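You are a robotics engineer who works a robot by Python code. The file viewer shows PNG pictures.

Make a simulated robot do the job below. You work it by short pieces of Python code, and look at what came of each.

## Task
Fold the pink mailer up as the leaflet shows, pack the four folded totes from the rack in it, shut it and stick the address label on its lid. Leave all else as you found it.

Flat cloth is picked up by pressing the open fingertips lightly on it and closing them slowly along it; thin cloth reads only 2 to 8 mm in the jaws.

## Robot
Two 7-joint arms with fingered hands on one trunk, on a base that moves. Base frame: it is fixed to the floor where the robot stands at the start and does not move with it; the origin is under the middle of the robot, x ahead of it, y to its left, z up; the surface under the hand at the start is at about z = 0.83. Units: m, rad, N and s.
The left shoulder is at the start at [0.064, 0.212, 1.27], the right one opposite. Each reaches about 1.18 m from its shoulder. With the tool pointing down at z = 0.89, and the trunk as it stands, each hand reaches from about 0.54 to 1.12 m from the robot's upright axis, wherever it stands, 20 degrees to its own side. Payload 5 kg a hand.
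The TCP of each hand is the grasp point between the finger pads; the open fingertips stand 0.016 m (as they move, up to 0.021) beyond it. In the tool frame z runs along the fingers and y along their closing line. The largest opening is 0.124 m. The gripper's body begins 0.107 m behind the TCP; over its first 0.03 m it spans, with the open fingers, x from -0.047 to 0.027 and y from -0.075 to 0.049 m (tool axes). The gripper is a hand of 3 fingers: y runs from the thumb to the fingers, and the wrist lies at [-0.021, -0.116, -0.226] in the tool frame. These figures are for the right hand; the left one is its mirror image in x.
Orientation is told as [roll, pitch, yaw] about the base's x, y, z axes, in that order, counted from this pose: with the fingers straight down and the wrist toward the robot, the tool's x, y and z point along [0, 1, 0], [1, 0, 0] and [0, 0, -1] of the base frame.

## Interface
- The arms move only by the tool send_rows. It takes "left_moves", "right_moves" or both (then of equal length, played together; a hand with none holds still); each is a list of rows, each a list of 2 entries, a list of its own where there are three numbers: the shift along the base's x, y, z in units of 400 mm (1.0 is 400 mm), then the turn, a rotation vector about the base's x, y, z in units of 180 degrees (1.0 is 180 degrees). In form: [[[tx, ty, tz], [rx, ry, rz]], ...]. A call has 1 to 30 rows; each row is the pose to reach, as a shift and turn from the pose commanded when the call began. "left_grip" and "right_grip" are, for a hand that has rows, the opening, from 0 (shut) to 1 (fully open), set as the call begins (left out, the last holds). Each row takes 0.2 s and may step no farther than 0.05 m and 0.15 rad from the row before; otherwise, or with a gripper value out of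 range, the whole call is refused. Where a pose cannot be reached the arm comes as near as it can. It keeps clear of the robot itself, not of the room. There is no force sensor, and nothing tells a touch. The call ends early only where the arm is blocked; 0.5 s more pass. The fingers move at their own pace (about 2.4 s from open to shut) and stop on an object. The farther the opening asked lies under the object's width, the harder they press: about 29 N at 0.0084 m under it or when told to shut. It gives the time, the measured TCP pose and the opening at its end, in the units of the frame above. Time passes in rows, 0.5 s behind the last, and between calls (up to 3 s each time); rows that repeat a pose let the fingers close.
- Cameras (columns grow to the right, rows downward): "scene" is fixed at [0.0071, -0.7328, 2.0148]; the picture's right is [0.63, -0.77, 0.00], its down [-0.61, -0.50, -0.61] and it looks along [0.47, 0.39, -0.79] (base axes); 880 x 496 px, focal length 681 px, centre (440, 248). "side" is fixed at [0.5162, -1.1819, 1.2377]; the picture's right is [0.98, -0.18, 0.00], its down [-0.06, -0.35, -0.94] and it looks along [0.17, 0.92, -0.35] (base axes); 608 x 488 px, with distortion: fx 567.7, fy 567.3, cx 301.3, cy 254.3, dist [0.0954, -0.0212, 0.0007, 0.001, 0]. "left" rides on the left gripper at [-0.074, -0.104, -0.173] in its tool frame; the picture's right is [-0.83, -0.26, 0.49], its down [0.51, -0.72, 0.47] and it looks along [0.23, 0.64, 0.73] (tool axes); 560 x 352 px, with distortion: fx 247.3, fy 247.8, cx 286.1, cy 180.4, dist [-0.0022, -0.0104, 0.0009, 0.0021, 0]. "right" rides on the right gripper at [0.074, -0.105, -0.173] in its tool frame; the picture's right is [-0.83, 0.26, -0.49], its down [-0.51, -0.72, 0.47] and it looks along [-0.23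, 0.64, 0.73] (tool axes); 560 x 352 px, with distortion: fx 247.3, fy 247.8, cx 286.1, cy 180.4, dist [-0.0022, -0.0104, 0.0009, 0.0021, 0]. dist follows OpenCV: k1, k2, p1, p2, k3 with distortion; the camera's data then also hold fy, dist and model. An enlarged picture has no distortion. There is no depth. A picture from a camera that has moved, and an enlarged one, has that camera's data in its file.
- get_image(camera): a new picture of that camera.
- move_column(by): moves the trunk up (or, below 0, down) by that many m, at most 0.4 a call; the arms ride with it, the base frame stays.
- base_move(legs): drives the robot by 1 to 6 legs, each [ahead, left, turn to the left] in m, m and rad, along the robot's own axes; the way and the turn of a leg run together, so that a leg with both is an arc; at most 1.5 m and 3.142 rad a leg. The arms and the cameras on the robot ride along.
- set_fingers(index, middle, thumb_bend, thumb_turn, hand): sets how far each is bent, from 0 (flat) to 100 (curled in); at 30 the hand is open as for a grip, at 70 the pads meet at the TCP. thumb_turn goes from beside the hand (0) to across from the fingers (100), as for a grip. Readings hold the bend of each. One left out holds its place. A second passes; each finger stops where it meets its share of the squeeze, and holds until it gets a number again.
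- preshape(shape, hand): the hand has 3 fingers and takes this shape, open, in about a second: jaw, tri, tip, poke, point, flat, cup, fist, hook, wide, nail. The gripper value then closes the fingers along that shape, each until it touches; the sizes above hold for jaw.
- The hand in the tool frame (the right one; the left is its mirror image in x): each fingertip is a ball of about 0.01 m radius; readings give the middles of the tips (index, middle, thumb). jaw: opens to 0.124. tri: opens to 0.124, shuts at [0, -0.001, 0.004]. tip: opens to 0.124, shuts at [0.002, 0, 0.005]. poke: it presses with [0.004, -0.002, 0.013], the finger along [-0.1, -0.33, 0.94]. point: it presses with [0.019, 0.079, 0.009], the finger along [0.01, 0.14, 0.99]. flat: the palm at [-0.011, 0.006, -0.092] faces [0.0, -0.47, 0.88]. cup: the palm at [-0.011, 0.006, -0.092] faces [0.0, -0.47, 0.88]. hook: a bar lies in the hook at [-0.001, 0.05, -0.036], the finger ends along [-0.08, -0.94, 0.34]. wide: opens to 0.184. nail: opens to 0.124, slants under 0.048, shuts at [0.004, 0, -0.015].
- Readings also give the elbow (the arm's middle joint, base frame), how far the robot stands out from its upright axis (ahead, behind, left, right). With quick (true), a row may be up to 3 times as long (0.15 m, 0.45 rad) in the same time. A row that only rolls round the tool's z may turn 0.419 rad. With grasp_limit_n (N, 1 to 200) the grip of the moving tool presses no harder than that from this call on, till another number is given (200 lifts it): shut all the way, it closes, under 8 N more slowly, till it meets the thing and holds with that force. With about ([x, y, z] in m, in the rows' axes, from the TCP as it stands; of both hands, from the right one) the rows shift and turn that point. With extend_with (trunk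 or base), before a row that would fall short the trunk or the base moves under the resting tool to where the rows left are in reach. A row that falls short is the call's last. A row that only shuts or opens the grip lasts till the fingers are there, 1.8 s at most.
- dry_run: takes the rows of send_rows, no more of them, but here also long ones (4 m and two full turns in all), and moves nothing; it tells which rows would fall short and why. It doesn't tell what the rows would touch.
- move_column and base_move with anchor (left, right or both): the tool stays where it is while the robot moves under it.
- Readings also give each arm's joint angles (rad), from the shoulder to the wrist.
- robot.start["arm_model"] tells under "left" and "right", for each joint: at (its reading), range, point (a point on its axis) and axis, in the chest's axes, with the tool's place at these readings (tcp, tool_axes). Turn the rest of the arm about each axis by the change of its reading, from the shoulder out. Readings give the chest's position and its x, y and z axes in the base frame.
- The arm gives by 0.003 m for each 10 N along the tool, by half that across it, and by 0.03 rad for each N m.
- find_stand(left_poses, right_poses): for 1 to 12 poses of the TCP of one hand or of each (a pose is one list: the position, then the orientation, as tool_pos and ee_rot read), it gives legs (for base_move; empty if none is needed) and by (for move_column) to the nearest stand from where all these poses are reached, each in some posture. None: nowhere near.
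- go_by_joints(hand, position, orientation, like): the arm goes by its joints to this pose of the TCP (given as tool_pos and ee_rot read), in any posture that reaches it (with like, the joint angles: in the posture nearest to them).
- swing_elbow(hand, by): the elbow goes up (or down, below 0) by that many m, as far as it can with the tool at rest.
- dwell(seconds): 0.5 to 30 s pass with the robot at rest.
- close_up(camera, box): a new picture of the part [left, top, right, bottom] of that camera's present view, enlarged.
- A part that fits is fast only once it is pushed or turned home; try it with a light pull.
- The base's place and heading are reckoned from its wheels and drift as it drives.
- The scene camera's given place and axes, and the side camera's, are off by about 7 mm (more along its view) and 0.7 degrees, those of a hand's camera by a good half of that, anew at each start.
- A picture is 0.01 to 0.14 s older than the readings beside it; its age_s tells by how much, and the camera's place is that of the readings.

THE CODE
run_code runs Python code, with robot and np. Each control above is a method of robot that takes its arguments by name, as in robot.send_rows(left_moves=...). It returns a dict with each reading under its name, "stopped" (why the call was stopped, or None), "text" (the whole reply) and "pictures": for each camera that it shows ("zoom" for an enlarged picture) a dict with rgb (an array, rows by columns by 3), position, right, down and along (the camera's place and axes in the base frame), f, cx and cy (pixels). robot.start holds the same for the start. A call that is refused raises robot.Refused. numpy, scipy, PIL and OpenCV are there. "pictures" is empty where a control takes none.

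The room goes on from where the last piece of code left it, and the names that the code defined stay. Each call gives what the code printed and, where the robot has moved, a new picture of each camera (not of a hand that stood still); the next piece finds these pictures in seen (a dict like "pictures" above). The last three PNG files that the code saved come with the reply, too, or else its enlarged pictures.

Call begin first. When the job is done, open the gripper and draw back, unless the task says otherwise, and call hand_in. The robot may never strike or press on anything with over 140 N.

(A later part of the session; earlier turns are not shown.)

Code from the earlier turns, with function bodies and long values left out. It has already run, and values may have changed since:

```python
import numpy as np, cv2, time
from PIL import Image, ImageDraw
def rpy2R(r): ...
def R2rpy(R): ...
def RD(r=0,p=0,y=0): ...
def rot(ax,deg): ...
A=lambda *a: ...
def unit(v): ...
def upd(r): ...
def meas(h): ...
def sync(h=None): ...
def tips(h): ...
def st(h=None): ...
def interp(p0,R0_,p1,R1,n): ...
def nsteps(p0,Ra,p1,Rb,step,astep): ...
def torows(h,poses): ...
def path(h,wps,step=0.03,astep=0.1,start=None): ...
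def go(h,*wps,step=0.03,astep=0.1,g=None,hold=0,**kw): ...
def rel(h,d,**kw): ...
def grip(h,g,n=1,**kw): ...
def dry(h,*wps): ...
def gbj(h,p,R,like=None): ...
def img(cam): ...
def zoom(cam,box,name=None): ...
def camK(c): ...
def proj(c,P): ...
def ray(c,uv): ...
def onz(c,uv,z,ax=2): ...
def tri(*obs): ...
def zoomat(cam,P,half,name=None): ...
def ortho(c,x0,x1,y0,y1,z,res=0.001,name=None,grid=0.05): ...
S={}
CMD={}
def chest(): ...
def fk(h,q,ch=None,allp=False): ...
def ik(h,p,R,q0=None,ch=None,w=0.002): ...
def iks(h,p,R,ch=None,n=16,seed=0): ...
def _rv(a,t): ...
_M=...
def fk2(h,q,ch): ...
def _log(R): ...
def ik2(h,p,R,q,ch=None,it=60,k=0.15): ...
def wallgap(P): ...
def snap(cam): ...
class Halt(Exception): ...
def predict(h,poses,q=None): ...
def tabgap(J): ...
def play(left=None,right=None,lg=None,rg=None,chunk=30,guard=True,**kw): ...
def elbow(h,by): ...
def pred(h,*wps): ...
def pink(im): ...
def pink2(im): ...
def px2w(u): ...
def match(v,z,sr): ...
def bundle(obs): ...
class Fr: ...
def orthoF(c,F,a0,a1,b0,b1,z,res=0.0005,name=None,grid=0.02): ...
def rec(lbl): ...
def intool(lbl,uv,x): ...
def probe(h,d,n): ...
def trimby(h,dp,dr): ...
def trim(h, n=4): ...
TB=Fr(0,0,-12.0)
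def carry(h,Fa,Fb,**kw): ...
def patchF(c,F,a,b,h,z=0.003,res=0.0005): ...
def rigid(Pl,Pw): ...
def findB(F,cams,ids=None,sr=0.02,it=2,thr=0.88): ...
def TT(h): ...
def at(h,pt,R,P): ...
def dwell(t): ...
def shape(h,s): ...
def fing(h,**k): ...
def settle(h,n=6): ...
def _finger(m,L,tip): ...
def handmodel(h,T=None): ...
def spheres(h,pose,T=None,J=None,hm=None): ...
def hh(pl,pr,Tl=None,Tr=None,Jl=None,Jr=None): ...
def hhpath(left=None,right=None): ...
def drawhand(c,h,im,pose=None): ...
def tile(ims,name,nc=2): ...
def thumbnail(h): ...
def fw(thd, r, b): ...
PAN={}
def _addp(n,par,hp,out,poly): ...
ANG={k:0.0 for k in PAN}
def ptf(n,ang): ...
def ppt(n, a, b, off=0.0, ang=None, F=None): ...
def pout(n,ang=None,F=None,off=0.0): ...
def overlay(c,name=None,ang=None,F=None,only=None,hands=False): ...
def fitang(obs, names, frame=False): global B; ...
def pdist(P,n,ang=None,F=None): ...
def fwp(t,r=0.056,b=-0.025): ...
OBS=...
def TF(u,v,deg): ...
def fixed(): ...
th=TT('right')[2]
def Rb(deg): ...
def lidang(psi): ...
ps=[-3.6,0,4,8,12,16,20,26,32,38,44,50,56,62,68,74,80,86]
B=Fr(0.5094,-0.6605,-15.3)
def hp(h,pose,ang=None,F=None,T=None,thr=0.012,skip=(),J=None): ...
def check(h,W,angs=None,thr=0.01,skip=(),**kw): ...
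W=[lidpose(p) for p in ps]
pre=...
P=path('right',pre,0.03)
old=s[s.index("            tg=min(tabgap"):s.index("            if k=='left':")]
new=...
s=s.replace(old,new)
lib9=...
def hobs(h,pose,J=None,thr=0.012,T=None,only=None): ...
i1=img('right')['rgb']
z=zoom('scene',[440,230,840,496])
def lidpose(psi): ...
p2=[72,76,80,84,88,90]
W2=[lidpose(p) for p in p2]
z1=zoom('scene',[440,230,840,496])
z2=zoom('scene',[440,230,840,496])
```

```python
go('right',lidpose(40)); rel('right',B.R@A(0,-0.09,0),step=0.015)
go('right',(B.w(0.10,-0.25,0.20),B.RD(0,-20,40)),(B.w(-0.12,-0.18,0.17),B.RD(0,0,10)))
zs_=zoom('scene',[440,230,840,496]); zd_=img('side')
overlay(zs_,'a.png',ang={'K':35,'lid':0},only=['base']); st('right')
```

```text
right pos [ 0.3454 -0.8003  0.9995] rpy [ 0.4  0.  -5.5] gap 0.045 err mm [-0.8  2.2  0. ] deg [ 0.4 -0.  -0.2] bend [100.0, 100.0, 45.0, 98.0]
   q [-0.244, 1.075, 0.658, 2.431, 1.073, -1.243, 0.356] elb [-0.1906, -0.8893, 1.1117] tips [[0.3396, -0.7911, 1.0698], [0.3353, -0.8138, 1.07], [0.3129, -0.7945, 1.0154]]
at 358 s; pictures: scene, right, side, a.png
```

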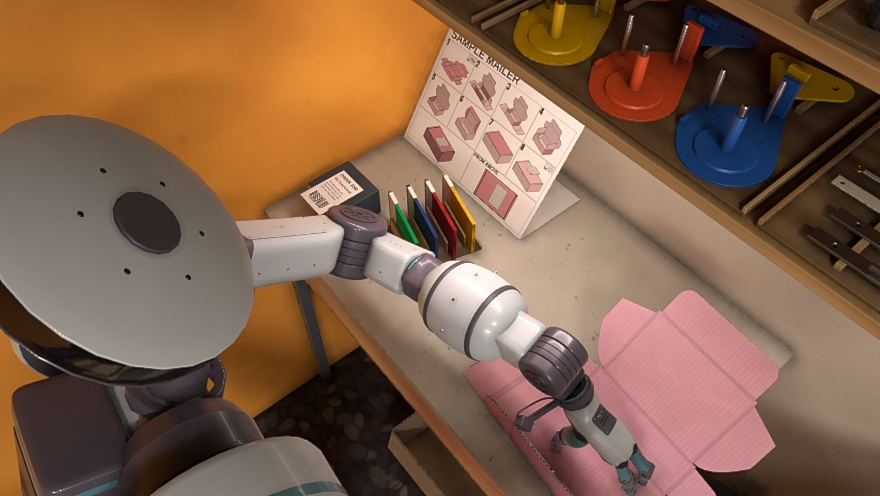

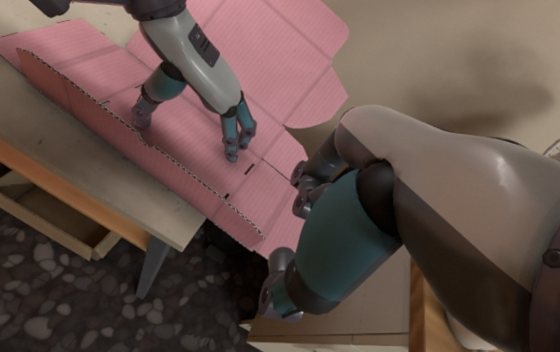

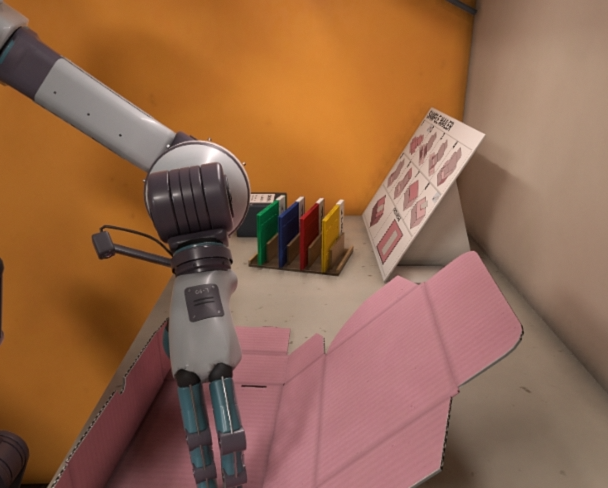

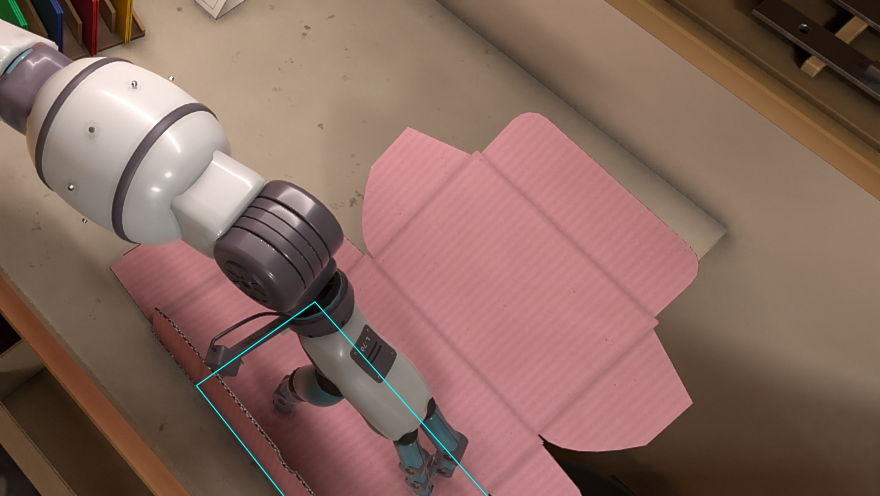

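```python
lib10=r'''
def gradim(c,sig):
    key=('g',sig)
    if key not in c:
        L=cv2.cvtColor(np.ascontiguousarray(c['rgb']),cv2.COLOR_RGB2LAB).astype(np.float32); L[...,1]*=2.0
        L=cv2.GaussianBlur(L,(0,0),sig); c[key]=(cv2.Sobel(L,cv2.CV_32F,1,0)/8*sig,cv2.Sobel(L,cv2.CV_32F,0,1)/8*sig)
    return c[key]
def edgepts(names,ang,F):
    P=[];T=[]
    for n in names:
        Q=pout(n,ang,F)
        segs=list(zip(Q[:-1],Q[1:])) if n!='base' else []
        if n=='base':
            for sa in(-1,1):
                for sb in(-1,1):
                    q=F.w([[0.025*sa,0.1095*sb,0.003],[0.056*sa,0.1095*sb,0.003],[0.056*sa,0.114*sb,0.003],[0.025*sa,0.114*sb,0.003]]); segs+=list(zip(q,np.roll(q,1,0)))
        for a,b in segs:
            k=max(1,int(np.linalg.norm(b-a)/0.005+0.3))
            for t in (np.arange(k)+0.5)/k: P.append(a+(b-a)*t); T.append(unit(b-a))
    return np.array(P),np.array(T)
def escore(cams,names,ang,F,sig):
    P,T=edgepts(names,ang,F); s=0
    for c in cams:
        gx,gy=gradim(c,sig); K,d,Rc,pos=camK(c); fr=((P-pos)@Rc[2])>0.05
        u=proj(c,np.r_[P,P+T*0.002]); v=u[len(P):]-u[:len(P)]; u=u[:len(P)].astype(np.float32); v/=np.linalg.norm(v,axis=1)[:,None]+1e-9
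        X=cv2.remap(gx,u[:,:1].copy(),u[:,1:].copy(),cv2.INTER_LINEAR)[:,0]; Y=cv2.remap(gy,u[:,:1].copy(),u[:,1:].copy(),cv2.INTER_LINEAR)[:,0]
        g=np.linalg.norm(X*v[:,1:]-Y*v[:,:1],axis=1)-0.7*np.linalg.norm(X*v[:,:1]+Y*v[:,1:],axis=1)
        s+=(np.tanh(np.maximum(g,0)/10)*fr).sum()
    return s
def kids(n): return [n]+[k for m in PAN if PAN[m][0]==n for k in kids(m)]
def autofit(cams,names,frame=False,rng=12,panels=None,show=True):
    global B
    from scipy.optimize import minimize
    allp=panels or (list(PAN) if frame else sorted({k for n in names for k in kids(n)}))
    an=dict(ANG)
    if rng:
        for n in names:
            pn=[k for k in kids(n) if k in allp and not any(k in kids(m) for m in names if m!=n and m in kids(n))]
            if not pn: continue
            c=np.arange(-rng,rng+.1,1.0)+an[n]; an[n]=float(c[np.argmax([escore(cams,pn,{**an,n:x},B,2.0) for x in c])])
    def mk(x): return {**an,**dict(zip(names,x))},(Fr(B.o[0]+x[-3]/1000,B.o[1]+x[-2]/1000,B.deg+x[-1]/2) if frame else B)
    x=np.array([an[n] for n in names]+([0,0,0] if frame else []),float)
    for sig,stp in((4.0,2.0),(2.0,1.0),(1.5,0.5)) if frame else ((2.0,1.0),(1.5,0.4)):
        best=escore(cams,allp,*mk(x),sig)
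        for it in range(8):
            imp=False
            for i in list(range(len(x)))[::-1]:
                for sg in(1,-1):
                    while True:
                        y=x.copy(); y[i]+=sg*stp; sc=escore(cams,allp,*mk(y),sig)
                        if sc>best+1e-6: best,x,imp=sc,y,True
                        else: break
            if not imp: break
    a,G=mk(x); ANG.update(a); B=G
    print({n:round(float(ANG[n]),1) for n in names},B,'uv',TB.l(B.o)[:2])
def show(cams,name='a.png',only=None,**kw):
    ims=[overlay(c,only=only,**kw) for c in cams]
    H=max(i.shape[0] for i in ims); o=np.concatenate([np.pad(i,((0,H-i.shape[0]),(0,0),(0,0))) for i in ims],1); Image.fromarray(o).save(name)
def zbox(cam,F=None,names=None,pad=15,ang=None):
    c=img(cam); u=np.concatenate([proj(c,pout(n,ang,F)) for n in (names or PAN)]); H,W=c['rgb'].shape[:2]
    lo=np.clip(u.min(0)-pad,0,[W-20,H-20]); hi=np.clip(u.max(0)+pad,lo+20,[W,H])
    return zoom(cam,[lo[0],lo[1],hi[0],hi[1]])
'''
open('lib10.py','w').write(lib10); exec(lib10)
ANG.update(K=38,lid=-2)
t=time.time(); cams=[zs_,zd_,dict(img('right'))]; autofit(cams,['F','K','lid','tuck']); print(time.time()-t); show(cams[:2])
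```

```text
{'F': 90.1, 'K': 47.0, 'lid': -6.4, 'tuck': 2.0} Fr(0.5094,-0.6605,-15.30) uv [ 0.6356 -0.5402]
5.136914253234863
at 360 s; pictures: a.png
```

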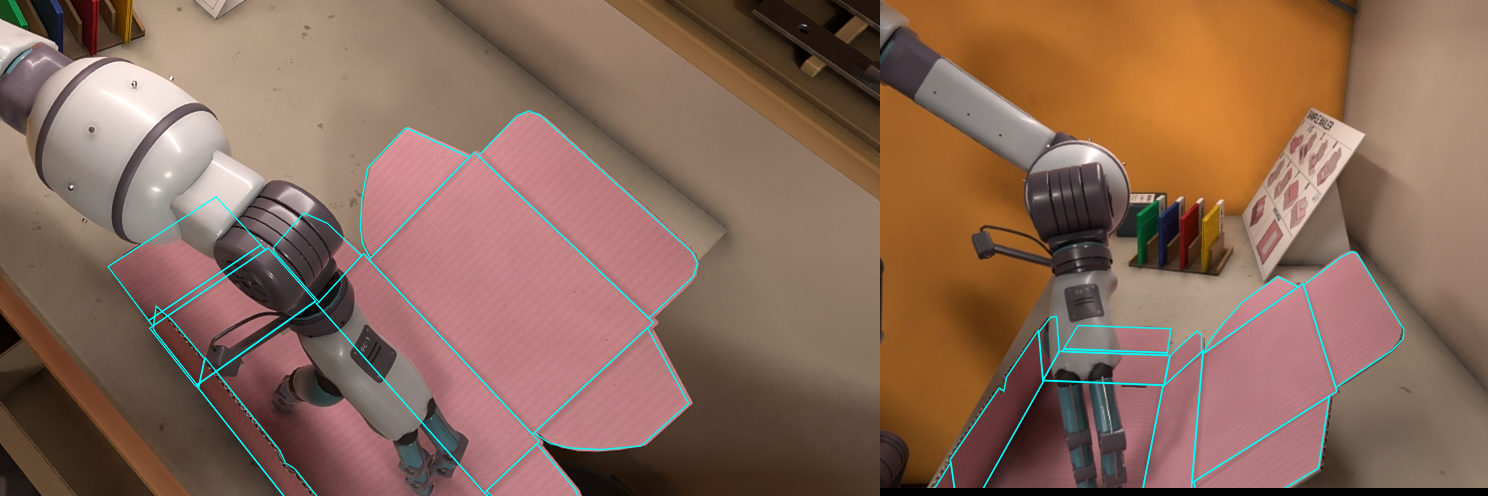

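```python
go('left',CMD['left'][0]+A(0,0,0.11),step=0.012)
go('left',(B.w(-0.02,0.30,0.19),B.RD(0,0,-50))); st('left'); print(wallgap(S['left_elbow']))
shape('right','jaw'); grip('right',0.45,n=3); settle('right')
P=path('right',[(B.w(-0.076,0.0-0.035,0.125),B.RD(0,0,0)),B.w(-0.076,-0.035,0.045)],0.02)
check('right',P,thr=0.012)
play(right=P); grip('right',0.0,n=6,grasp_limit_n=25); st('right')
```

```text
Traceback (most recent call last):
  File "code71", line 3, in <module>
    go('left',(B.w(-0.02,0.30,0.19),B.RD(0,0,-50))); st('left'); print(wallgap(S['left_elbow']))
    ~~^^^^^^^^^^^^^^^^^^^^^^^^^^^^^^^^^^^^^^^^^^^^^
Halt: left elbow would come to 0.072 of the wall
at 364 s; pictures: scene, left, side
```

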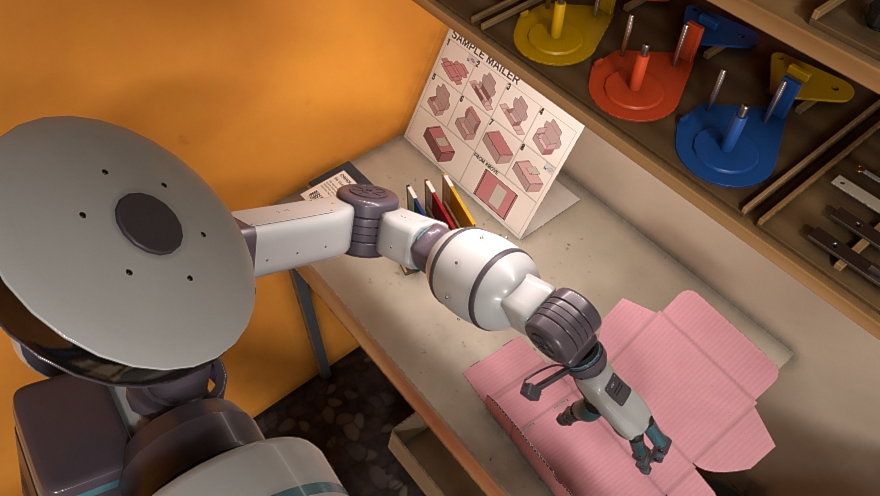

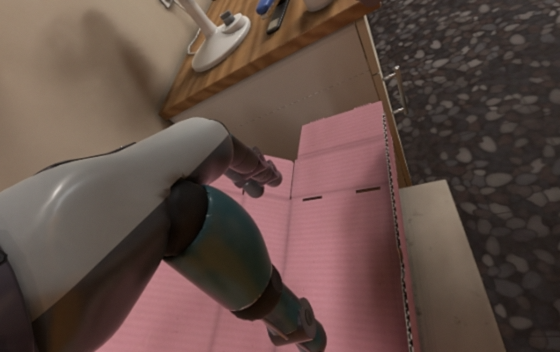

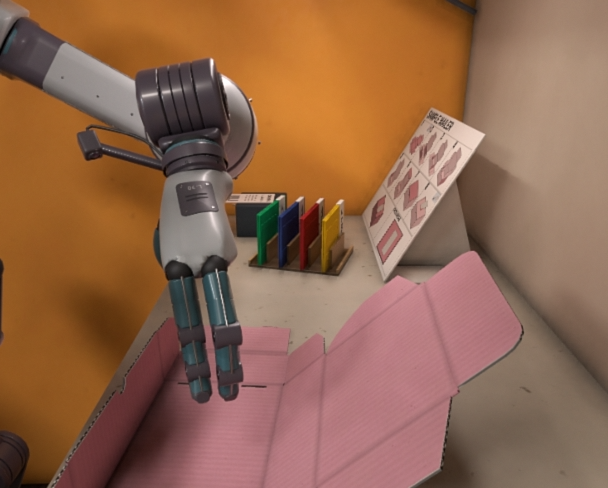

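```python
lib11=r'''
def nullwalk(h,p,R,q0,ch=None,ds=0.12,n=30):
    ch=ch or chest(); q,e,m,J=ik2(h,p,R,q0,ch,it=40); rg=_M[h][5]
    if e>0.002: return []
    out=[(q,m,J)]
    for sg in(1,-1):
        x=q.copy(); prev=None
        for i in range(n):
            a,b,J,AX=fk2(h,x,ch); Jm=np.r_[np.cross(AX,a-J).T,0.3*AX.T]; v=np.linalg.svd(Jm)[2][-1]
            v=v*(np.sign(v@prev) if prev is not None else sg*np.sign(v[np.abs(v).argmax()])); prev=v
            x,e,m,J=ik2(h,p,R,x+ds*v,ch,it=4,k=0)
            if e>0.002 or m<0.02: break
            out.append((x,m,J))
    return out
QN={'left':[1.0,0.4,-0.8,1.7,0.7,-1.2,0.0],'right':[0.7,0.7,-0.6,1.7,0.7,-1.2,0.3]}
def armclear(h,pose,J):
    o=hobs(h,pose,J,thr=9,only=('forearm','elbow','upperarm')); return min(x[2] for x in o)/1000
def bestq(h,pose,ch=None,q0=None):
    o=nullwalk(h,*pose,q0 if q0 is not None else QN[h],ch)
    if not o: return None
    sc=lambda x:min(x[1]*0.25,armclear(h,pose,x[2]),(wallgap(x[2][3])-0.14) if h=='left' else 9, 0.12)+0.01*x[1]
    b=max(o,key=sc); return b[0],b[1],armclear(h,pose,b[2]),float(wallgap(b[2][3])),b[2][3]
def chshift(du,dz=0):
    cp,cR=chest(); hd=rot('z',np.degrees(S['robot x, y, heading'][2]))
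    return cp+hd@A(du-0.56*dz,0,dz),hd@rot('y',-dz*160)@hd.T@cR
'''
open('lib11.py','w').write(lib11); exec(lib11)
G=TF(0.71,-0.42,-14)
poses=[('left',(G.w(0,0.235,0.015),G.RD(0,0,-10))),('left',(G.w(0,0.235,0.015),G.RD(0,0,-35))),('left',(G.w(0,0.0,0.015),G.RD(0,0,-70))),('left',(G.w(0,0.16,0.05),G.RD(0,-20,-90))),('left',(TB.w(0.72,0.03,0.1),TB.RD(0,0,-10))),('right',(G.w(0.26,0.03,0.17),G.RD(0,15,10))),('right',(G.w(-0.15,0.03,0.12),G.RD(0,-45,15))),('right',(G.w(0,-0.16,0.05),G.RD(0,-20,90)))]
for du,dz in [(0,0),(-0.08,0),(-0.08,0.06),(-0.14,0)]:
    print(du,dz,[(lambda b:None if b is None else tuple(round(float(x),2) for x in b[1:4 if h=='left' else 3]))(bestq(h,p,chshift(du,dz))) for h,p in poses])
```

```text
0 0 [(0.27, 0.05, 0.47), (0.18, 0.03, 0.51), (0.72, 0.1, 0.24), (0.77, -0.0, 0.14), (0.32, 0.07, 0.22), (0.43, 0.06), None, (0.75, 0.16)]
-0.08 0 [(0.28, 0.06, 0.46), (0.14, 0.04, 0.52), (0.73, 0.12, 0.26), (0.91, 0.01, 0.16), (0.35, 0.08, 0.24), (0.37, 0.06), (0.1, 0.2), (0.71, 0.17)]
-0.08 0.06 [(0.32, 0.07, 0.44), (0.86, 0.04, 0.19), (0.75, 0.13, 0.29), (0.94, 0.04, 0.18), (0.5, 0.1, 0.26), (0.13, 0.03), (0.27, 0.2), (0.68, 0.19)]
-0.14 0 [(0.3, 0.06, 0.46), (0.83, 0.04, 0.17), (0.74, 0.13, 0.29), (0.85, 0.03, 0.17), (0.42, 0.09, 0.24), None, (0.22, 0.2), (0.66, 0.19)]
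at 364 s; pictures: none, as the robot has not moved
```

```python
lib12=r'''
def pathscore(h,P,q):
    o=predict(h,P,q); idx=sorted(set(list(range(0,len(P),3))+[len(P)-1]))
    e=max(x[1] for x in o); m=min(x[2] for x in o); c=min(armclear(h,P[i],o[i][3]) for i in idx); w=min(wallgap(x[3][3]) for x in o) if h=='left' else 9
    return min(m*0.25,c,w-0.14,0.10)+0.005*m-e*20,(round(e,4),round(m,2),round(c,3),round(float(w),3))
def autoelbow(h,P,good=0.035):
    q=np.array(S[h+'_joint angles']); s0,inf0=pathscore(h,P,q)
    if s0>=good: return inf0
    J0=fk2(h,q,chest())[2]; cand=[]
    o=nullwalk(h,*CMD[h],q,n=10,ds=0.13)
    for x,m,J in o:
        if armclear(h,CMD[h],J)<0.025 or (h=='left' and wallgap(J[3])<0.165): continue
        s,inf=pathscore(h,P,x); cand.append((min(s,0.06)-0.01*abs(J[3][2]-J0[3][2]),J[3][2]-J0[3][2],inf))
    if not cand: return inf0
    b=max(cand); print('autoelbow',h,inf0,'->',b[2],'by %.3f'%b[1])
    if b[0]>s0+0.003 and abs(b[1])>0.008: elbow(h,b[1])
    return b[2]
def mv(h,*wps,step=0.03,astep=0.1,thr=0.003,skip=(),ang=None,**kw):
    # free move: elbow placed, way checked against mailer, room and the other hand
    P=path(h,wps,step,astep); autoelbow(h,P); o=predict(h,P)
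    oth='left' if h=='right' else 'right'; Jo=predict(oth,[CMD[oth]])[0][3]
    bad0={x[:2] for x in hp(h,CMD[h],ang,thr=thr,skip=skip,J=o[0][3])+hobs(h,CMD[h],thr=thr)}
    for i in range(len(P)):
        bad=[x for x in hp(h,P[i],ang,thr=thr,skip=skip,J=o[i][3])+hobs(h,P[i],o[i][3],thr=thr) if not(x[:2] in bad0 and i<3) and x[0] not in skip]
        d=hh(P[i],CMD[oth],None,None,o[i][3],Jo) if h=='left' else hh(CMD[oth],P[i],None,None,Jo,o[i][3])
        if d[0]<8: bad.append(d)
        if bad: raise Halt('%s row %d of %d: %s'%(h,i,len(P),bad))
    return play(**{h:P},**kw)
'''
open('lib12.py','w').write(lib12); exec(lib12)
mv('left',(B.w(0.02,0.10,0.17),B.RD(0,0,-55)))
r=upd(robot.base_move(legs=[[-0.08,0,0]])); print(r['stopped'],S['robot x, y, heading']); sync()
r=upd(robot.move_column(by=0.04)); print(r['stopped'],S['chest position']); sync()
mv('left',(B.w(0.0,0.30,0.20),B.RD(0,0,-30))); st(); print(wallgap(S['left_elbow']))
```

```text
None [-0.0618, -0.2516, -0.267]
None [-0.0434, -0.2605, 1.3454]
autoelbow left (np.float64(0.0), 0.47, 0.111, 0.143) -> (np.float64(0.0), 0.41, 0.111, 0.205) by -0.062
left elbow [0.3843, -0.0676, 1.0177] wall 0.326 None
left pos [ 0.5868 -0.3729  1.0297] rpy [  0.1   0.1 -45.3] gap 0.1175 err mm [-1.8 -1.8  0.2] deg [ 0.1  0.  -0. ] bend [30.0, 30.0, 33.0, 97.0]
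   q [0.922, 0.482, -0.59, 2.042, 0.681, -1.593, 0.326] elb [0.3598, 0.0574, 1.0138] tips [[0.6317, -0.4288, 1.026], [0.6487, -0.4124, 1.025], [0.5357, -0.3211, 1.0278]]
right pos [ 0.27   -0.7811  1.0381] rpy [ 0.6  0.3 -5.3] gap 0.045 err mm [ 1.2 -1.  -0.5] deg [0. 0. 0.] bend [100.0, 100.0, 45.0, 98.0]
   q [-0.166, 1.019, 0.527, 2.389, 1.047, -1.33, 0.312] elb [-0.2612, -0.8542, 1.1137] tips [[0.2645, -0.7722, 1.1084], [0.2603, -0.7949, 1.1086], [0.2376, -0.7754, 1.0542]]
0.20926080000000002
at 375 s; pictures: scene, right, left, side
```

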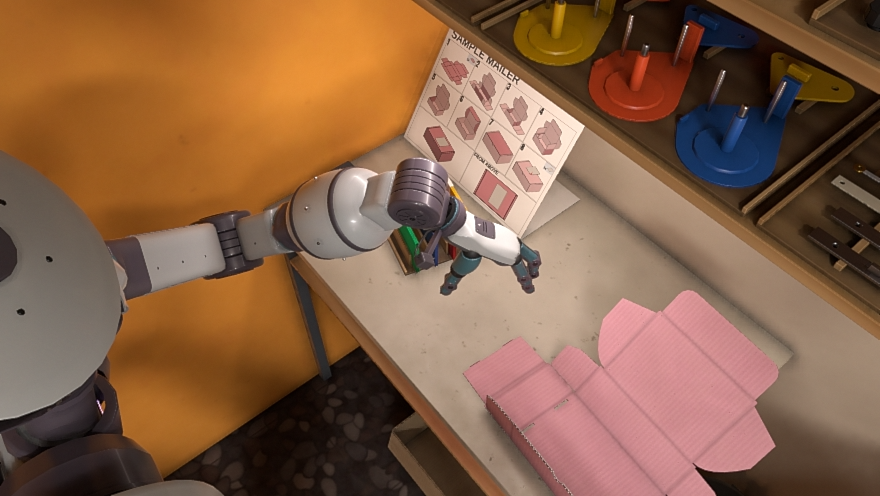

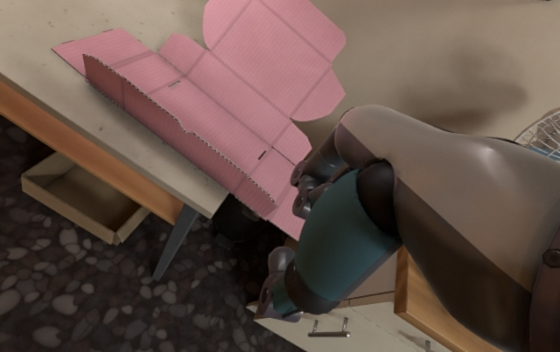

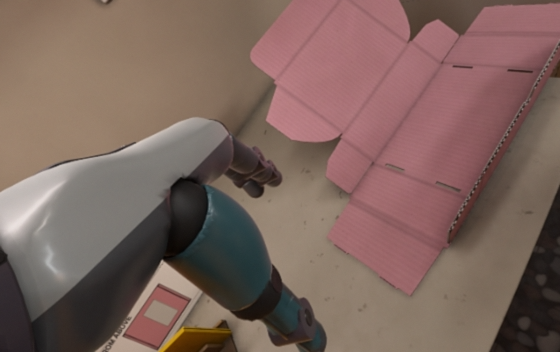

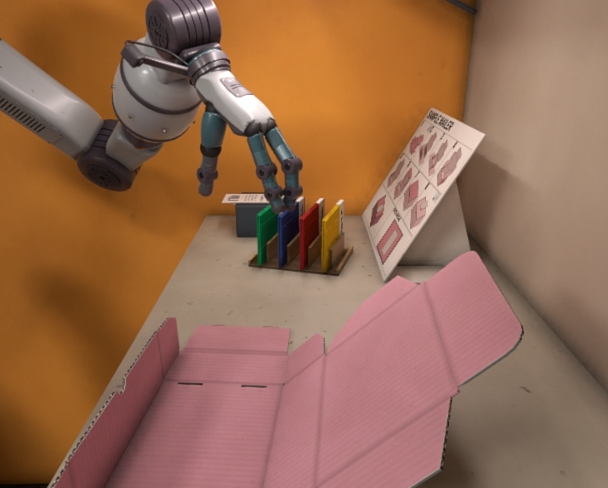

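```python
FL2=[0,1,2,3,11,12,13,14,18,19]
Bh=findB(B,[dict(img('left')),zoom('left',[300,30,560,310]),dict(img('right'))],ids=FL2); Bf=findB(B,fixed(),ids=FL2)
B=Bh
shape('right','jaw'); grip('right',0.45,n=3); settle('right')
mv('right',(B.w(-0.076,-0.035,0.125),B.RD(0,0,0))); trim('right',2)
go('right',B.w(-0.076,-0.035,0.045),step=0.015); grip('right',0.0,n=6,grasp_limit_n=25); st('right'); Image.new('RGB',(8,8)).save('n.png')
```

```text
Fr(0.5110,-0.6611,-15.19) u,v [ 0.6373 -0.5404] used [0, 1, 2, 3, 11, 12, 13, 18, 0, 1, 2, 3, 11, 13, 18, 0, 2, 11, 13] res [0.7, 0.6, 0.4, 0.1, 0.8, 1.0, 0.6, 1.6, 0.7, 0.6, 0.6, 0.6, 0.8, 0.6, 1.6, 1.4, 1.2, 1.5, 1.7]
Fr(0.5101,-0.6616,-15.10) u,v [ 0.6365 -0.5411] used [0, 11, 13, 18, 0, 1, 11, 13] res [0.6, 0.7, 0.1, 2.3, 0.1, 0.5, 0.7, 0.1]
right bend [52.0, 52.0, 52.0, 100.0] tips [[0.0074, 0.0371, 0.0047], [-0.0153, 0.038, 0.0052], [-0.0005, -0.0387, 0.0042]]
autoelbow right (np.float64(0.0), 0.13, 0.255, 9.0) -> (np.float64(0.0), 0.13, 0.251, 9.0) by -0.014
trim right [-0.9 -0.2 -0.6] [-0.34 -0.17  0.07]
right pos [ 0.4289 -0.6755  0.8746] rpy [ -0.5  -0.3 -15.1] gap 0.0 err mm [ 0.4 -0.5  0.1] deg [-0.2  0.  -0. ] bend [71.0, 71.0, 69.0, 100.0]
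   q [0.4, 0.801, -0.375, 2.152, 0.421, -1.328, 0.674] elb [-0.0953, -0.8129, 1.008] tips [[0.4351, -0.6594, 0.8706], [0.4321, -0.693, 0.8706], [0.417, -0.6713, 0.8718]]
at 390 s; pictures: scene, right, side, n.png
```

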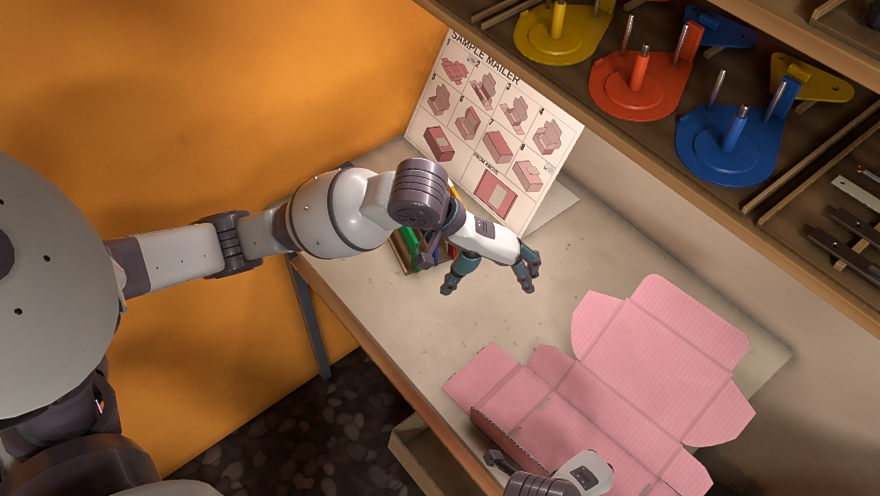

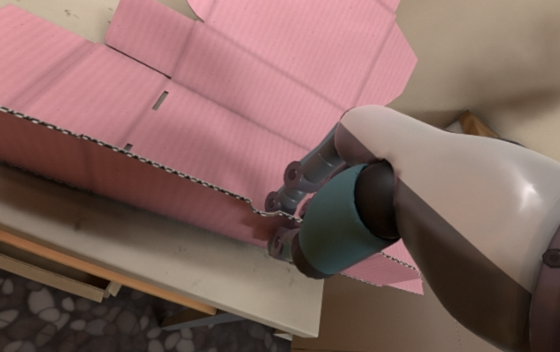

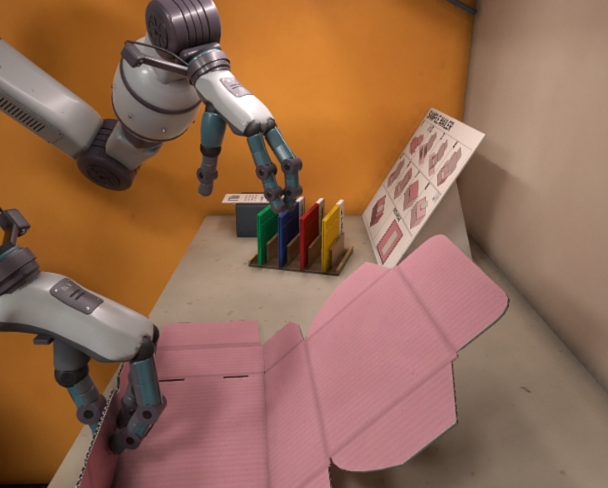

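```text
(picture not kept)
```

```python
grip('right',0.3,n=3)
B=findB(Fr(B.o[0]-0.003,B.o[1]+0.012,B.deg+8),fixed()+[dict(img('left'))],ids=FL2)
go('right',(B.w(-0.076,-0.035,0.045),B.RD(0,0,0)),step=0.01); grip('right',0.0,n=6,grasp_limit_n=12); st('right')
B=findB(B,fixed()+[dict(img('left'))],ids=FL2)
Bt=TF(0.68,-0.42,-12)
rel('right',(0,0,0.001)); carry('right',B,Bt,step=0.01,astep=0.02)
B=findB(Fr(Bt.o[0],Bt.o[1],Bt.deg-4),fixed()+[dict(img('left'))],ids=FL2); Image.new('RGB',(8,8)).save('n.png')
```

```text
Fr(0.5075,-0.6478,-4.92) u,v [ 0.6311 -0.5281] used [0, 11, 13, 18, 0, 11, 13, 0, 1, 2, 11, 12, 13] res [1.5, 1.3, 0.5, 1.5, 1.1, 1.0, 0.5, 0.7, 0.5, 0.7, 1.4, 1.8, 1.0]
right pos [ 0.4299 -0.6759  0.8756] rpy [ 0.1 -0.2 -5. ] gap 0.0007 err mm [1.1 0.2 1.1] deg [ 0.  -0.2 -0.1] bend [71.0, 71.0, 68.0, 100.0]
   q [0.407, 0.862, -0.379, 2.126, 0.569, -1.211, 0.511] elb [-0.1014, -0.8333, 1.0276] tips [[0.4364, -0.6685, 0.8719], [0.4346, -0.6923, 0.8706], [0.4176, -0.6751, 0.873]]
Fr(0.5078,-0.6480,-4.87) u,v [ 0.6314 -0.5283] used [0, 11, 13, 18, 0, 11, 13, 0, 1, 2, 11, 12, 13, 18] res [1.3, 1.0, 0.5, 1.4, 1.0, 1.0, 0.7, 1.2, 0.1, 0.5, 1.3, 1.6, 0.9, 2.2]
Fr(0.5781,-0.5585,-16.35) u,v [ 0.6815 -0.4261] used [0, 2, 11, 13, 18, 19, 0, 2, 3, 11, 13, 0, 12, 18] res [1.0, 1.0, 1.5, 0.5, 2.0, 0.8, 0.5, 0.8, 1.1, 0.7, 2.2, 1.6, 1.5, 1.8]
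at 403 s; pictures: scene, right, side, n.png
```

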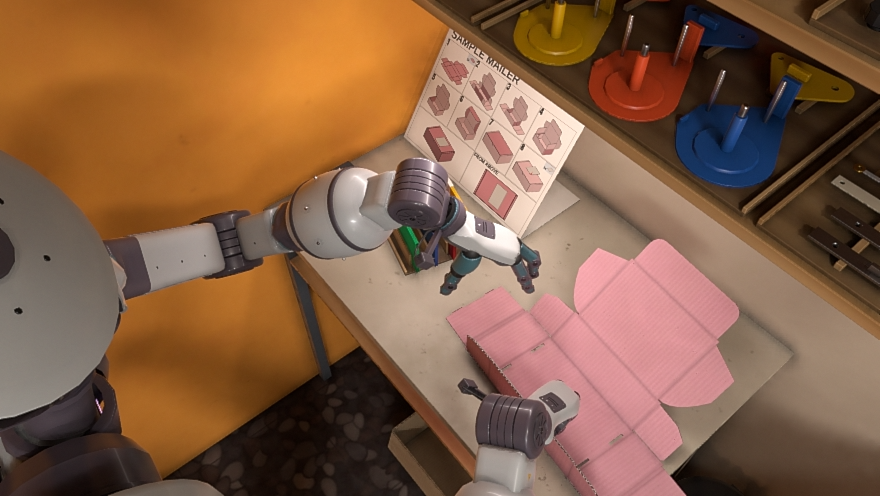

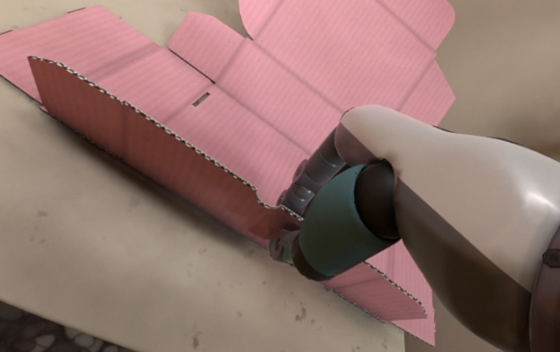

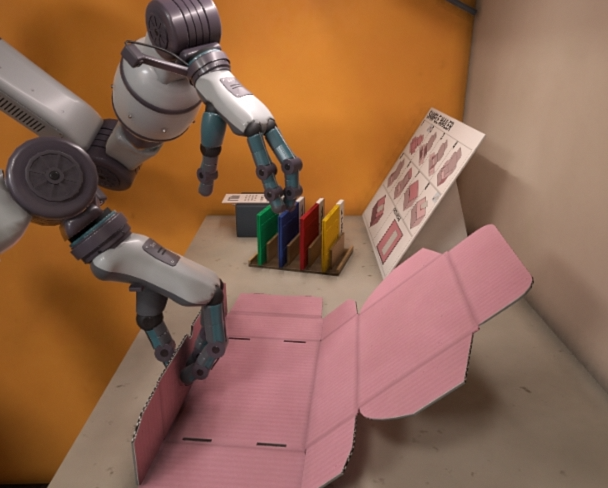

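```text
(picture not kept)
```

```python
grip('right',0.45,n=3); rel('right',(0,0,0.08))
cams=[zbox('scene'),zbox('side')]; B=findB(B,cams+[dict(img('left'))],ids=FL2); autofit(cams,['F','K','lid','tuck'],rng=5)
grip('left',0.8,n=2); settle('left')
HL=(B.w(-0.003,0.236,0.0135),B.RD(0,-0.5,-6))
for K in [47,70,90,110,131]:
    print(K,hp('left',HL,{'K':K,'lid':28,'tuck':6},thr=0.03,skip=['iL','sL','oL']))
grip('right',0.2,n=3); fing('right',thumb_bend=25); settle('right')
```

```text
Fr(0.5773,-0.5593,-16.23) u,v [ 0.681  -0.4271] used [0, 2, 3, 11, 13, 19, 0, 1, 2, 3, 11, 13, 0, 13] res [0.5, 0.4, 0.6, 0.5, 0.3, 0.7, 0.5, 0.2, 0.4, 0.4, 0.3, 0.3, 2.3, 1.9]
{'F': 87.3, 'K': 42.0, 'lid': 0.6, 'tuck': 1.6} Fr(0.5773,-0.5593,-16.23) uv [ 0.681  -0.4271]
left bend [38.0, 38.0, 38.0, 98.0] tips [[-0.0079, 0.0584, 0.0049], [0.0156, 0.0587, 0.0051], [-0.0002, -0.0612, 0.0038]]
47 []
70 []
90 [('eKL', 'index2', 25.6), ('eKL', 'index1', 26.0), ('eKL', 'index3', 27.1)]
110 [('eKL', 'index2', 20.7), ('eKL', 'index1', 20.8), ('eKL', 'index3', 23.5)]
131 [('eKL', 'index2', 21.7), ('eKL', 'index3', 23.2), ('eKL', 'index1', 27.7)]
right bend [62.0, 62.0, 34.0, 100.0] tips [[0.0085, 0.022, 0.0051], [-0.0149, 0.0219, 0.0044], [-0.0096, -0.0763, -0.0003]]
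at 418 s; pictures: scene, right, left, side, 500_zoom.png, 502_zoom.png
```

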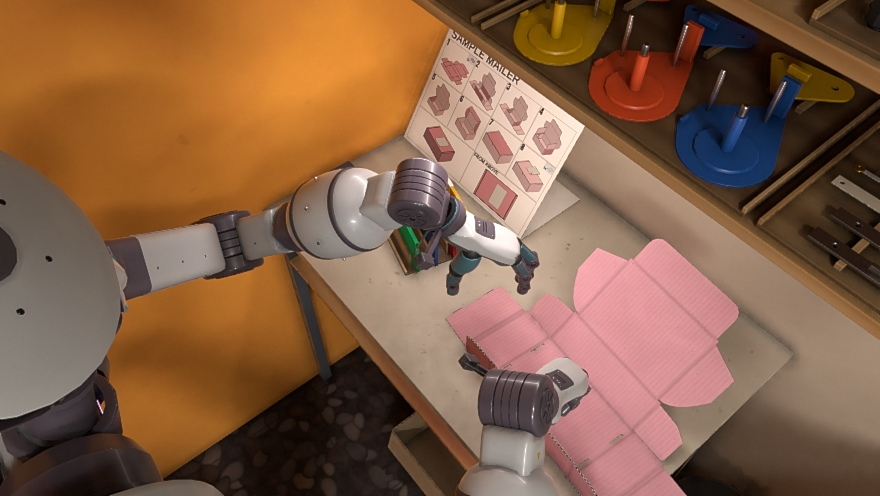

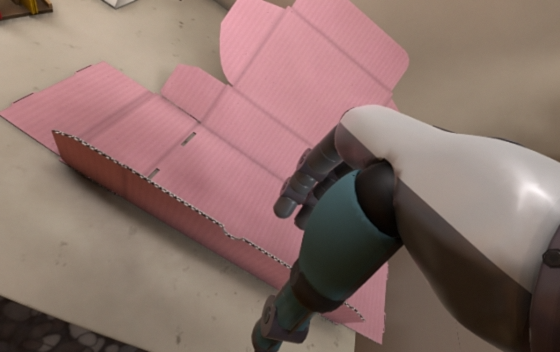

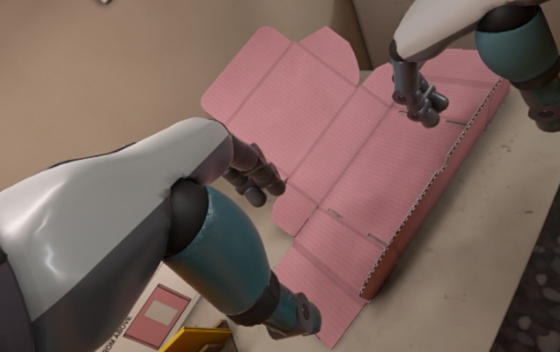

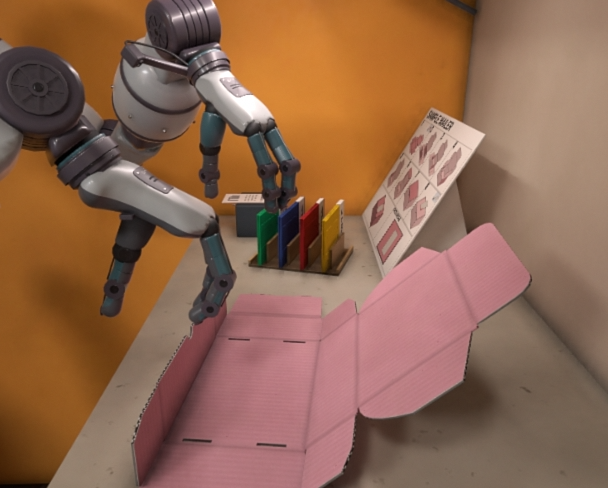

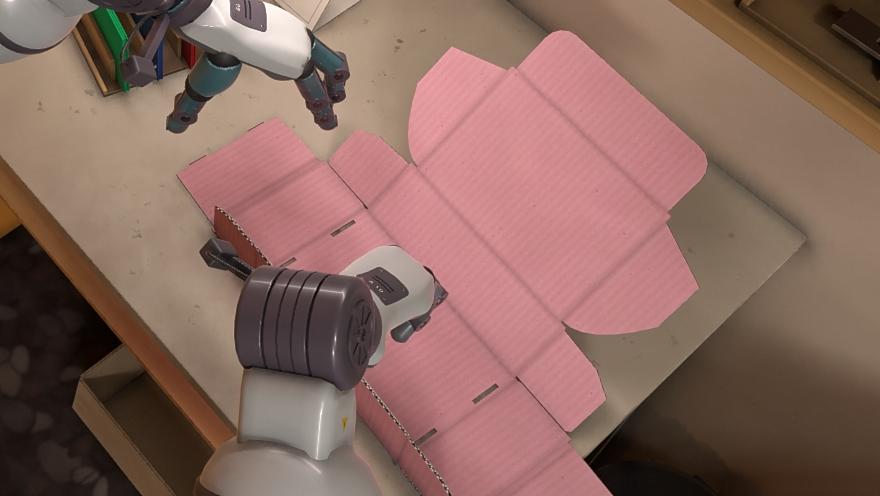

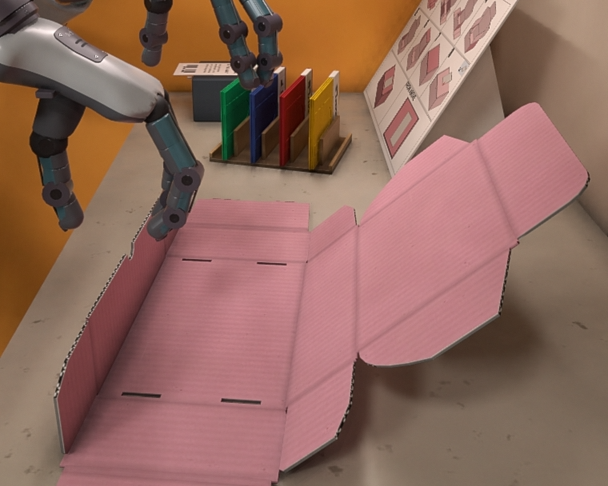

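```python
def nopic(): Image.new('RGB',(8,8)).save('n.png')
mv('left',(HL[0]+A(0,0,0.05),HL[1])); trim('left',2); go('left',HL[0]+A(0,0,0.012),HL,step=0.006); st('left'); print(wallgap(S['left_elbow']))
ANG.update(K=45,lid=-3,tuck=1)
ft=TT('right')[:2].mean(0)
def kang(K):
    f=np.clip((K-45)/36,0,1); return {'K':K,'lid':-3+31*f+max(0,K-81)*0.06,'tuck':1+6*f}
def hookpose(K,off=-0.012,a=0.336,b=0.03):
    an=kang(K); T=sum(an.values()); pit=np.interp(T,[40,90,130,170],[12,-18,-38,-48])
    return at('right',ft,B.RD(0,pit,0),ppt('tuck',a,b,off,an))
Ks=[45,48,52,56,60,65,70,75,81,87,93,99,105,111,117,123,127,131]
W=[hookpose(K) for K in Ks]
pre=[(B.w(0.10,0.0,0.24),B.RD(0,0,0)),hookpose(45,0.035,0.40),hookpose(45,-0.02,0.385),hookpose(45,-0.018)]
P=path('right',pre,0.03)
autoelbow('right',P+W)
check('right',P+W,[kang(45)]*len(P)+[kang(K) for K in Ks],thr=0.02); print(len(P))
print(robot.dry_run(right_moves=torows('right',pre+W))['text'])
```

```text
trim left [-1.3 -2.3  1. ] [ 0.12  0.15 -0.11]
left pos [ 0.6412 -0.3314  0.8484] rpy [  0.3  -0.8 -21.8] gap 0.0991 err mm [0.8 0.5 5.4] deg [ 0.2 -0.4  0.4] bend [38.0, 38.0, 38.0, 98.0]
   q [0.691, 0.463, -0.604, 1.847, 0.288, -1.347, 0.567] elb [0.2801, 0.0727, 0.9544] tips [[0.6925, -0.3605, 0.8443], [0.7016, -0.3387, 0.8442], [0.5844, -0.3088, 0.8437]]
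0.21154320000000001
autoelbow right (np.float64(0.0), 0.13, -0.014, 9.0) -> (np.float64(0.0), 0.13, -0.014, 9.0) by 0.006
 near: shelf/wrist -24@13, tuck/index2 -4@18, tuck/middle3 -0@18, tuck/index3 -0@32, tuck/middle2 4@18, tuck/index1 11@18, tuck/middle1 15@18 | n 36
hand-hand (92.1, 'cam', 'index2', 32) lowest [(-1.6, 'middle3'), (41.6, 'thumb3')] ikerr 0.0 margin L 0.67 R 0.13 wall 0.213
18
every row is in reach
right fingertips at the last pose, as now bent (base frame): [[0.447, -0.478, 0.951], [0.44, -0.5, 0.951], [0.375, -0.475, 0.882]]
at 424 s; pictures: scene, left, side
```

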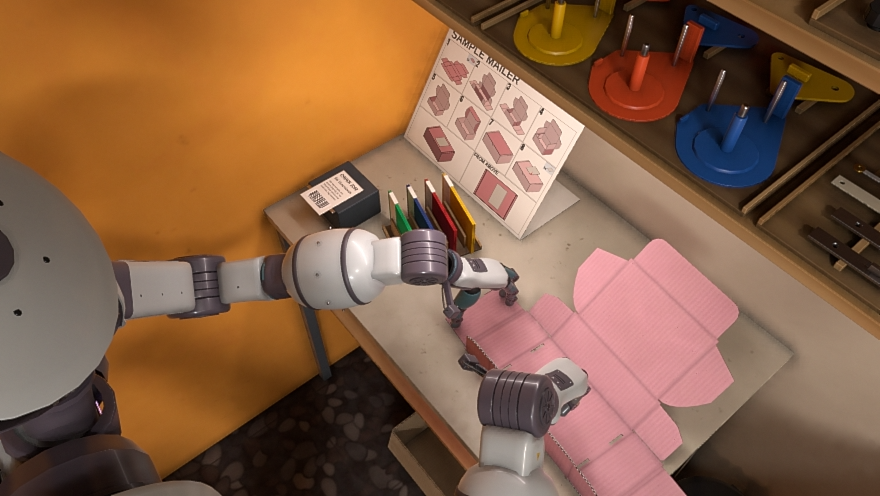

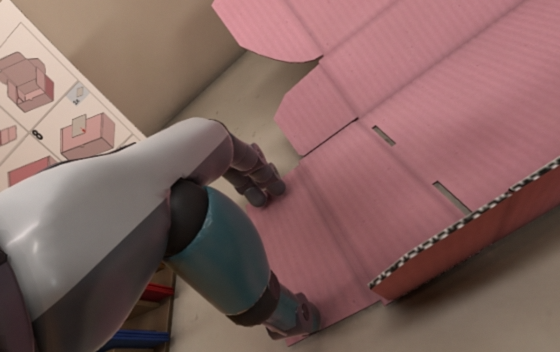

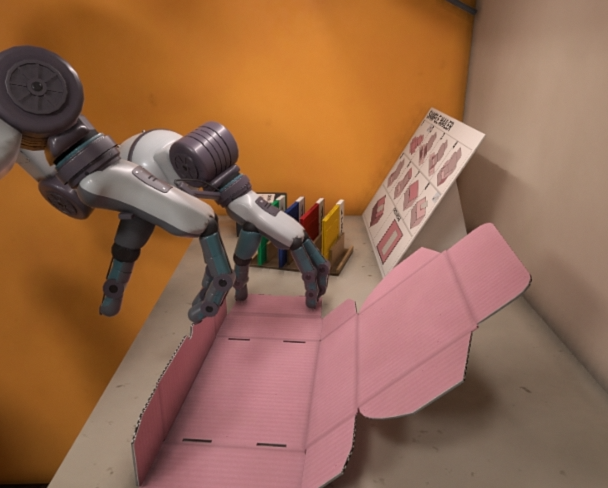

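```python
fing('right',index=77,middle=77); settle('right'); ft=TT('right')[:2].mean(0)
def hookpose(K,off=-0.012,a=None,b=0.03,dp=0):
    an=kang(K); T=sum(an.values()); pit=np.interp(T,[40,90,130,170],[-4,-28,-45,-52])+dp
    if a is None: a=np.interp(K,[45,60],[0.345,0.338])
    return at('right',ft,B.RD(0,pit,0),ppt('tuck',a,b,off,an))
W=[hookpose(K) for K in Ks]
pre=[(B.w(0.10,0.0,0.22),B.RD(0,-10,0)),hookpose(45,0.03,0.385,dp=-10),hookpose(45,-0.005,0.392,dp=-5),hookpose(45,-0.02,0.38),hookpose(45,-0.018)]
P=path('right',pre,0.02)
check('right',P,[kang(45)]*len(P),thr=0.02); check('right',P+W,[kang(45)]*len(P)+[kang(K) for K in Ks],thr=0.02); print(len(P))
print(robot.dry_run(right_moves=torows('right',pre+W))['text'])
```

```text
right bend [77.0, 77.0, 34.0, 100.0] tips [[0.0086, -0.0077, -0.009], [-0.0138, -0.0057, -0.0113], [-0.0086, -0.0762, 0.0001]]
 near: tuck/thumb3 2@23, lid/thumb3 4@25, tuck/middle3 6@25, tuck/index3 6@25, tuck/index2 11@25, tuck/thumb2 14@23, tuck/middle2 15@25, lid/thumb2 18@25 | n 26
hand-hand (135.5, 'cam', 'cam', 2) lowest [(-1.4, 'index3'), (122.7, 'thumb3')] ikerr 0.0 margin L 0.67 R 0.38 wall 0.213
 near: tuck/index3 -1@42, tuck/middle3 -0@26, tuck/thumb3 2@23, lid/thumb3 4@25, tuck/index2 5@26, tuck/middle2 9@26, tuck/thumb2 14@23, lid/thumb2 18@25 | n 44
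hand-hand (84.3, 'wrist', 'cam', 34) lowest [(-1.4, 'index3'), (50.3, 'thumb3')] ikerr 0.0 margin L 0.67 R 0.19 wall 0.213
26
every row is in reach
right fingertips at the last pose, as now bent (base frame): [[0.445, -0.478, 0.95], [0.438, -0.499, 0.953], [0.407, -0.483, 0.891]]
at 426 s; pictures: scene, right, left, side
```

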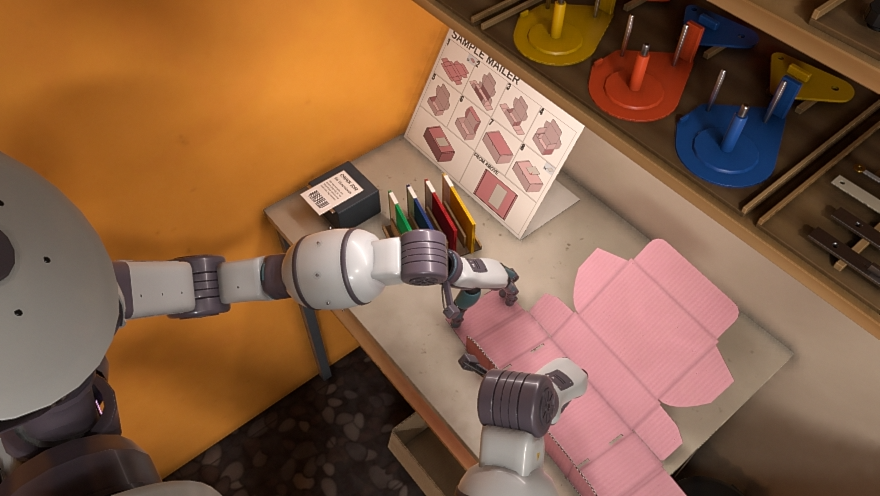

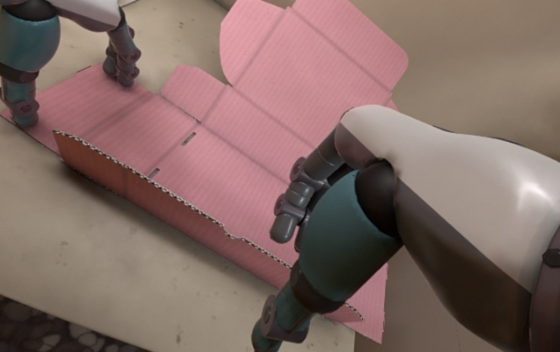

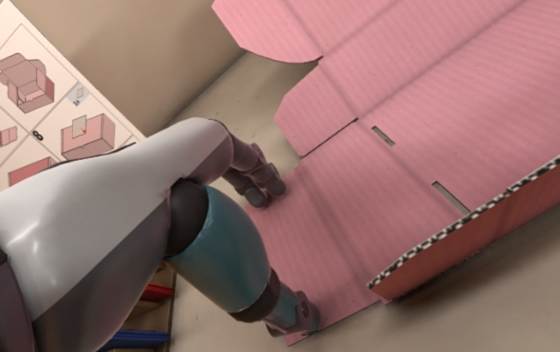

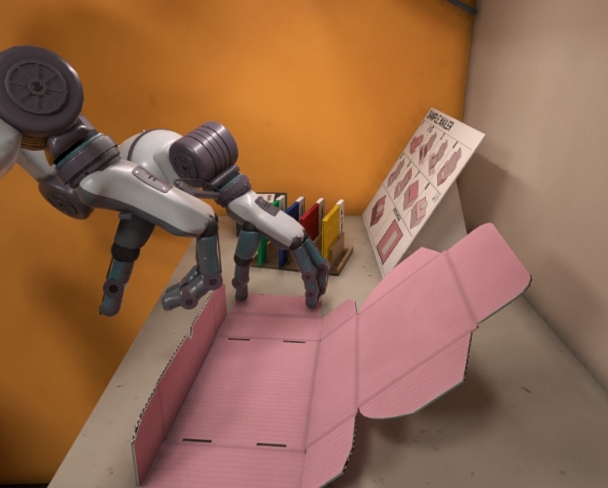

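```python
fing('right',thumb_bend=5); settle('right')
check('right',P+W,[kang(45)]*len(P)+[kang(K) for K in Ks],thr=0.02)
play(right=P); z0=zoomat('side',ppt('tuck',0.33,0.03),90)
go('right',*W[:9],step=0.012); st('right')
cams=[zbox('scene',ang=kang(81)),zbox('side',ang=kang(81))]
tile([z0['rgb'],overlay(cams[1],ang=kang(81))],'a.png')
```

```text
right bend [77.0, 77.0, 7.0, 100.0] tips [[0.0086, -0.0077, -0.009], [-0.0138, -0.0057, -0.0113], [-0.0113, -0.0916, -0.0083]]
 near: tuck/index3 -1@42, tuck/middle3 -0@26, tuck/index2 5@26, tuck/middle2 9@26, tuck/thumb3 18@23, lid/thumb3 19@24 | n 44
hand-hand (84.3, 'wrist', 'cam', 34) lowest [(-1.9, 'index3'), (43.4, 'thumb3')] ikerr 0.0 margin L 0.67 R 0.18 wall 0.212
right pos [ 0.6288 -0.5396  1.0822] rpy [  0.3 -39.1 -16.6] gap 0.0716 err mm [0.6 0.6 0.8] deg [ 0.2 -0.1 -0.2] bend [77.0, 77.0, 7.0, 100.0]
   q [0.742, 0.456, -0.618, 2.133, -0.23, -1.229, 0.817] elb [0.0862, -0.7171, 0.9652] tips [[0.6201, -0.5294, 1.0851], [0.6138, -0.5496, 1.0873], [0.5524, -0.5286, 1.0309]]
at 443 s; pictures: scene, right, left, side, a.png
```

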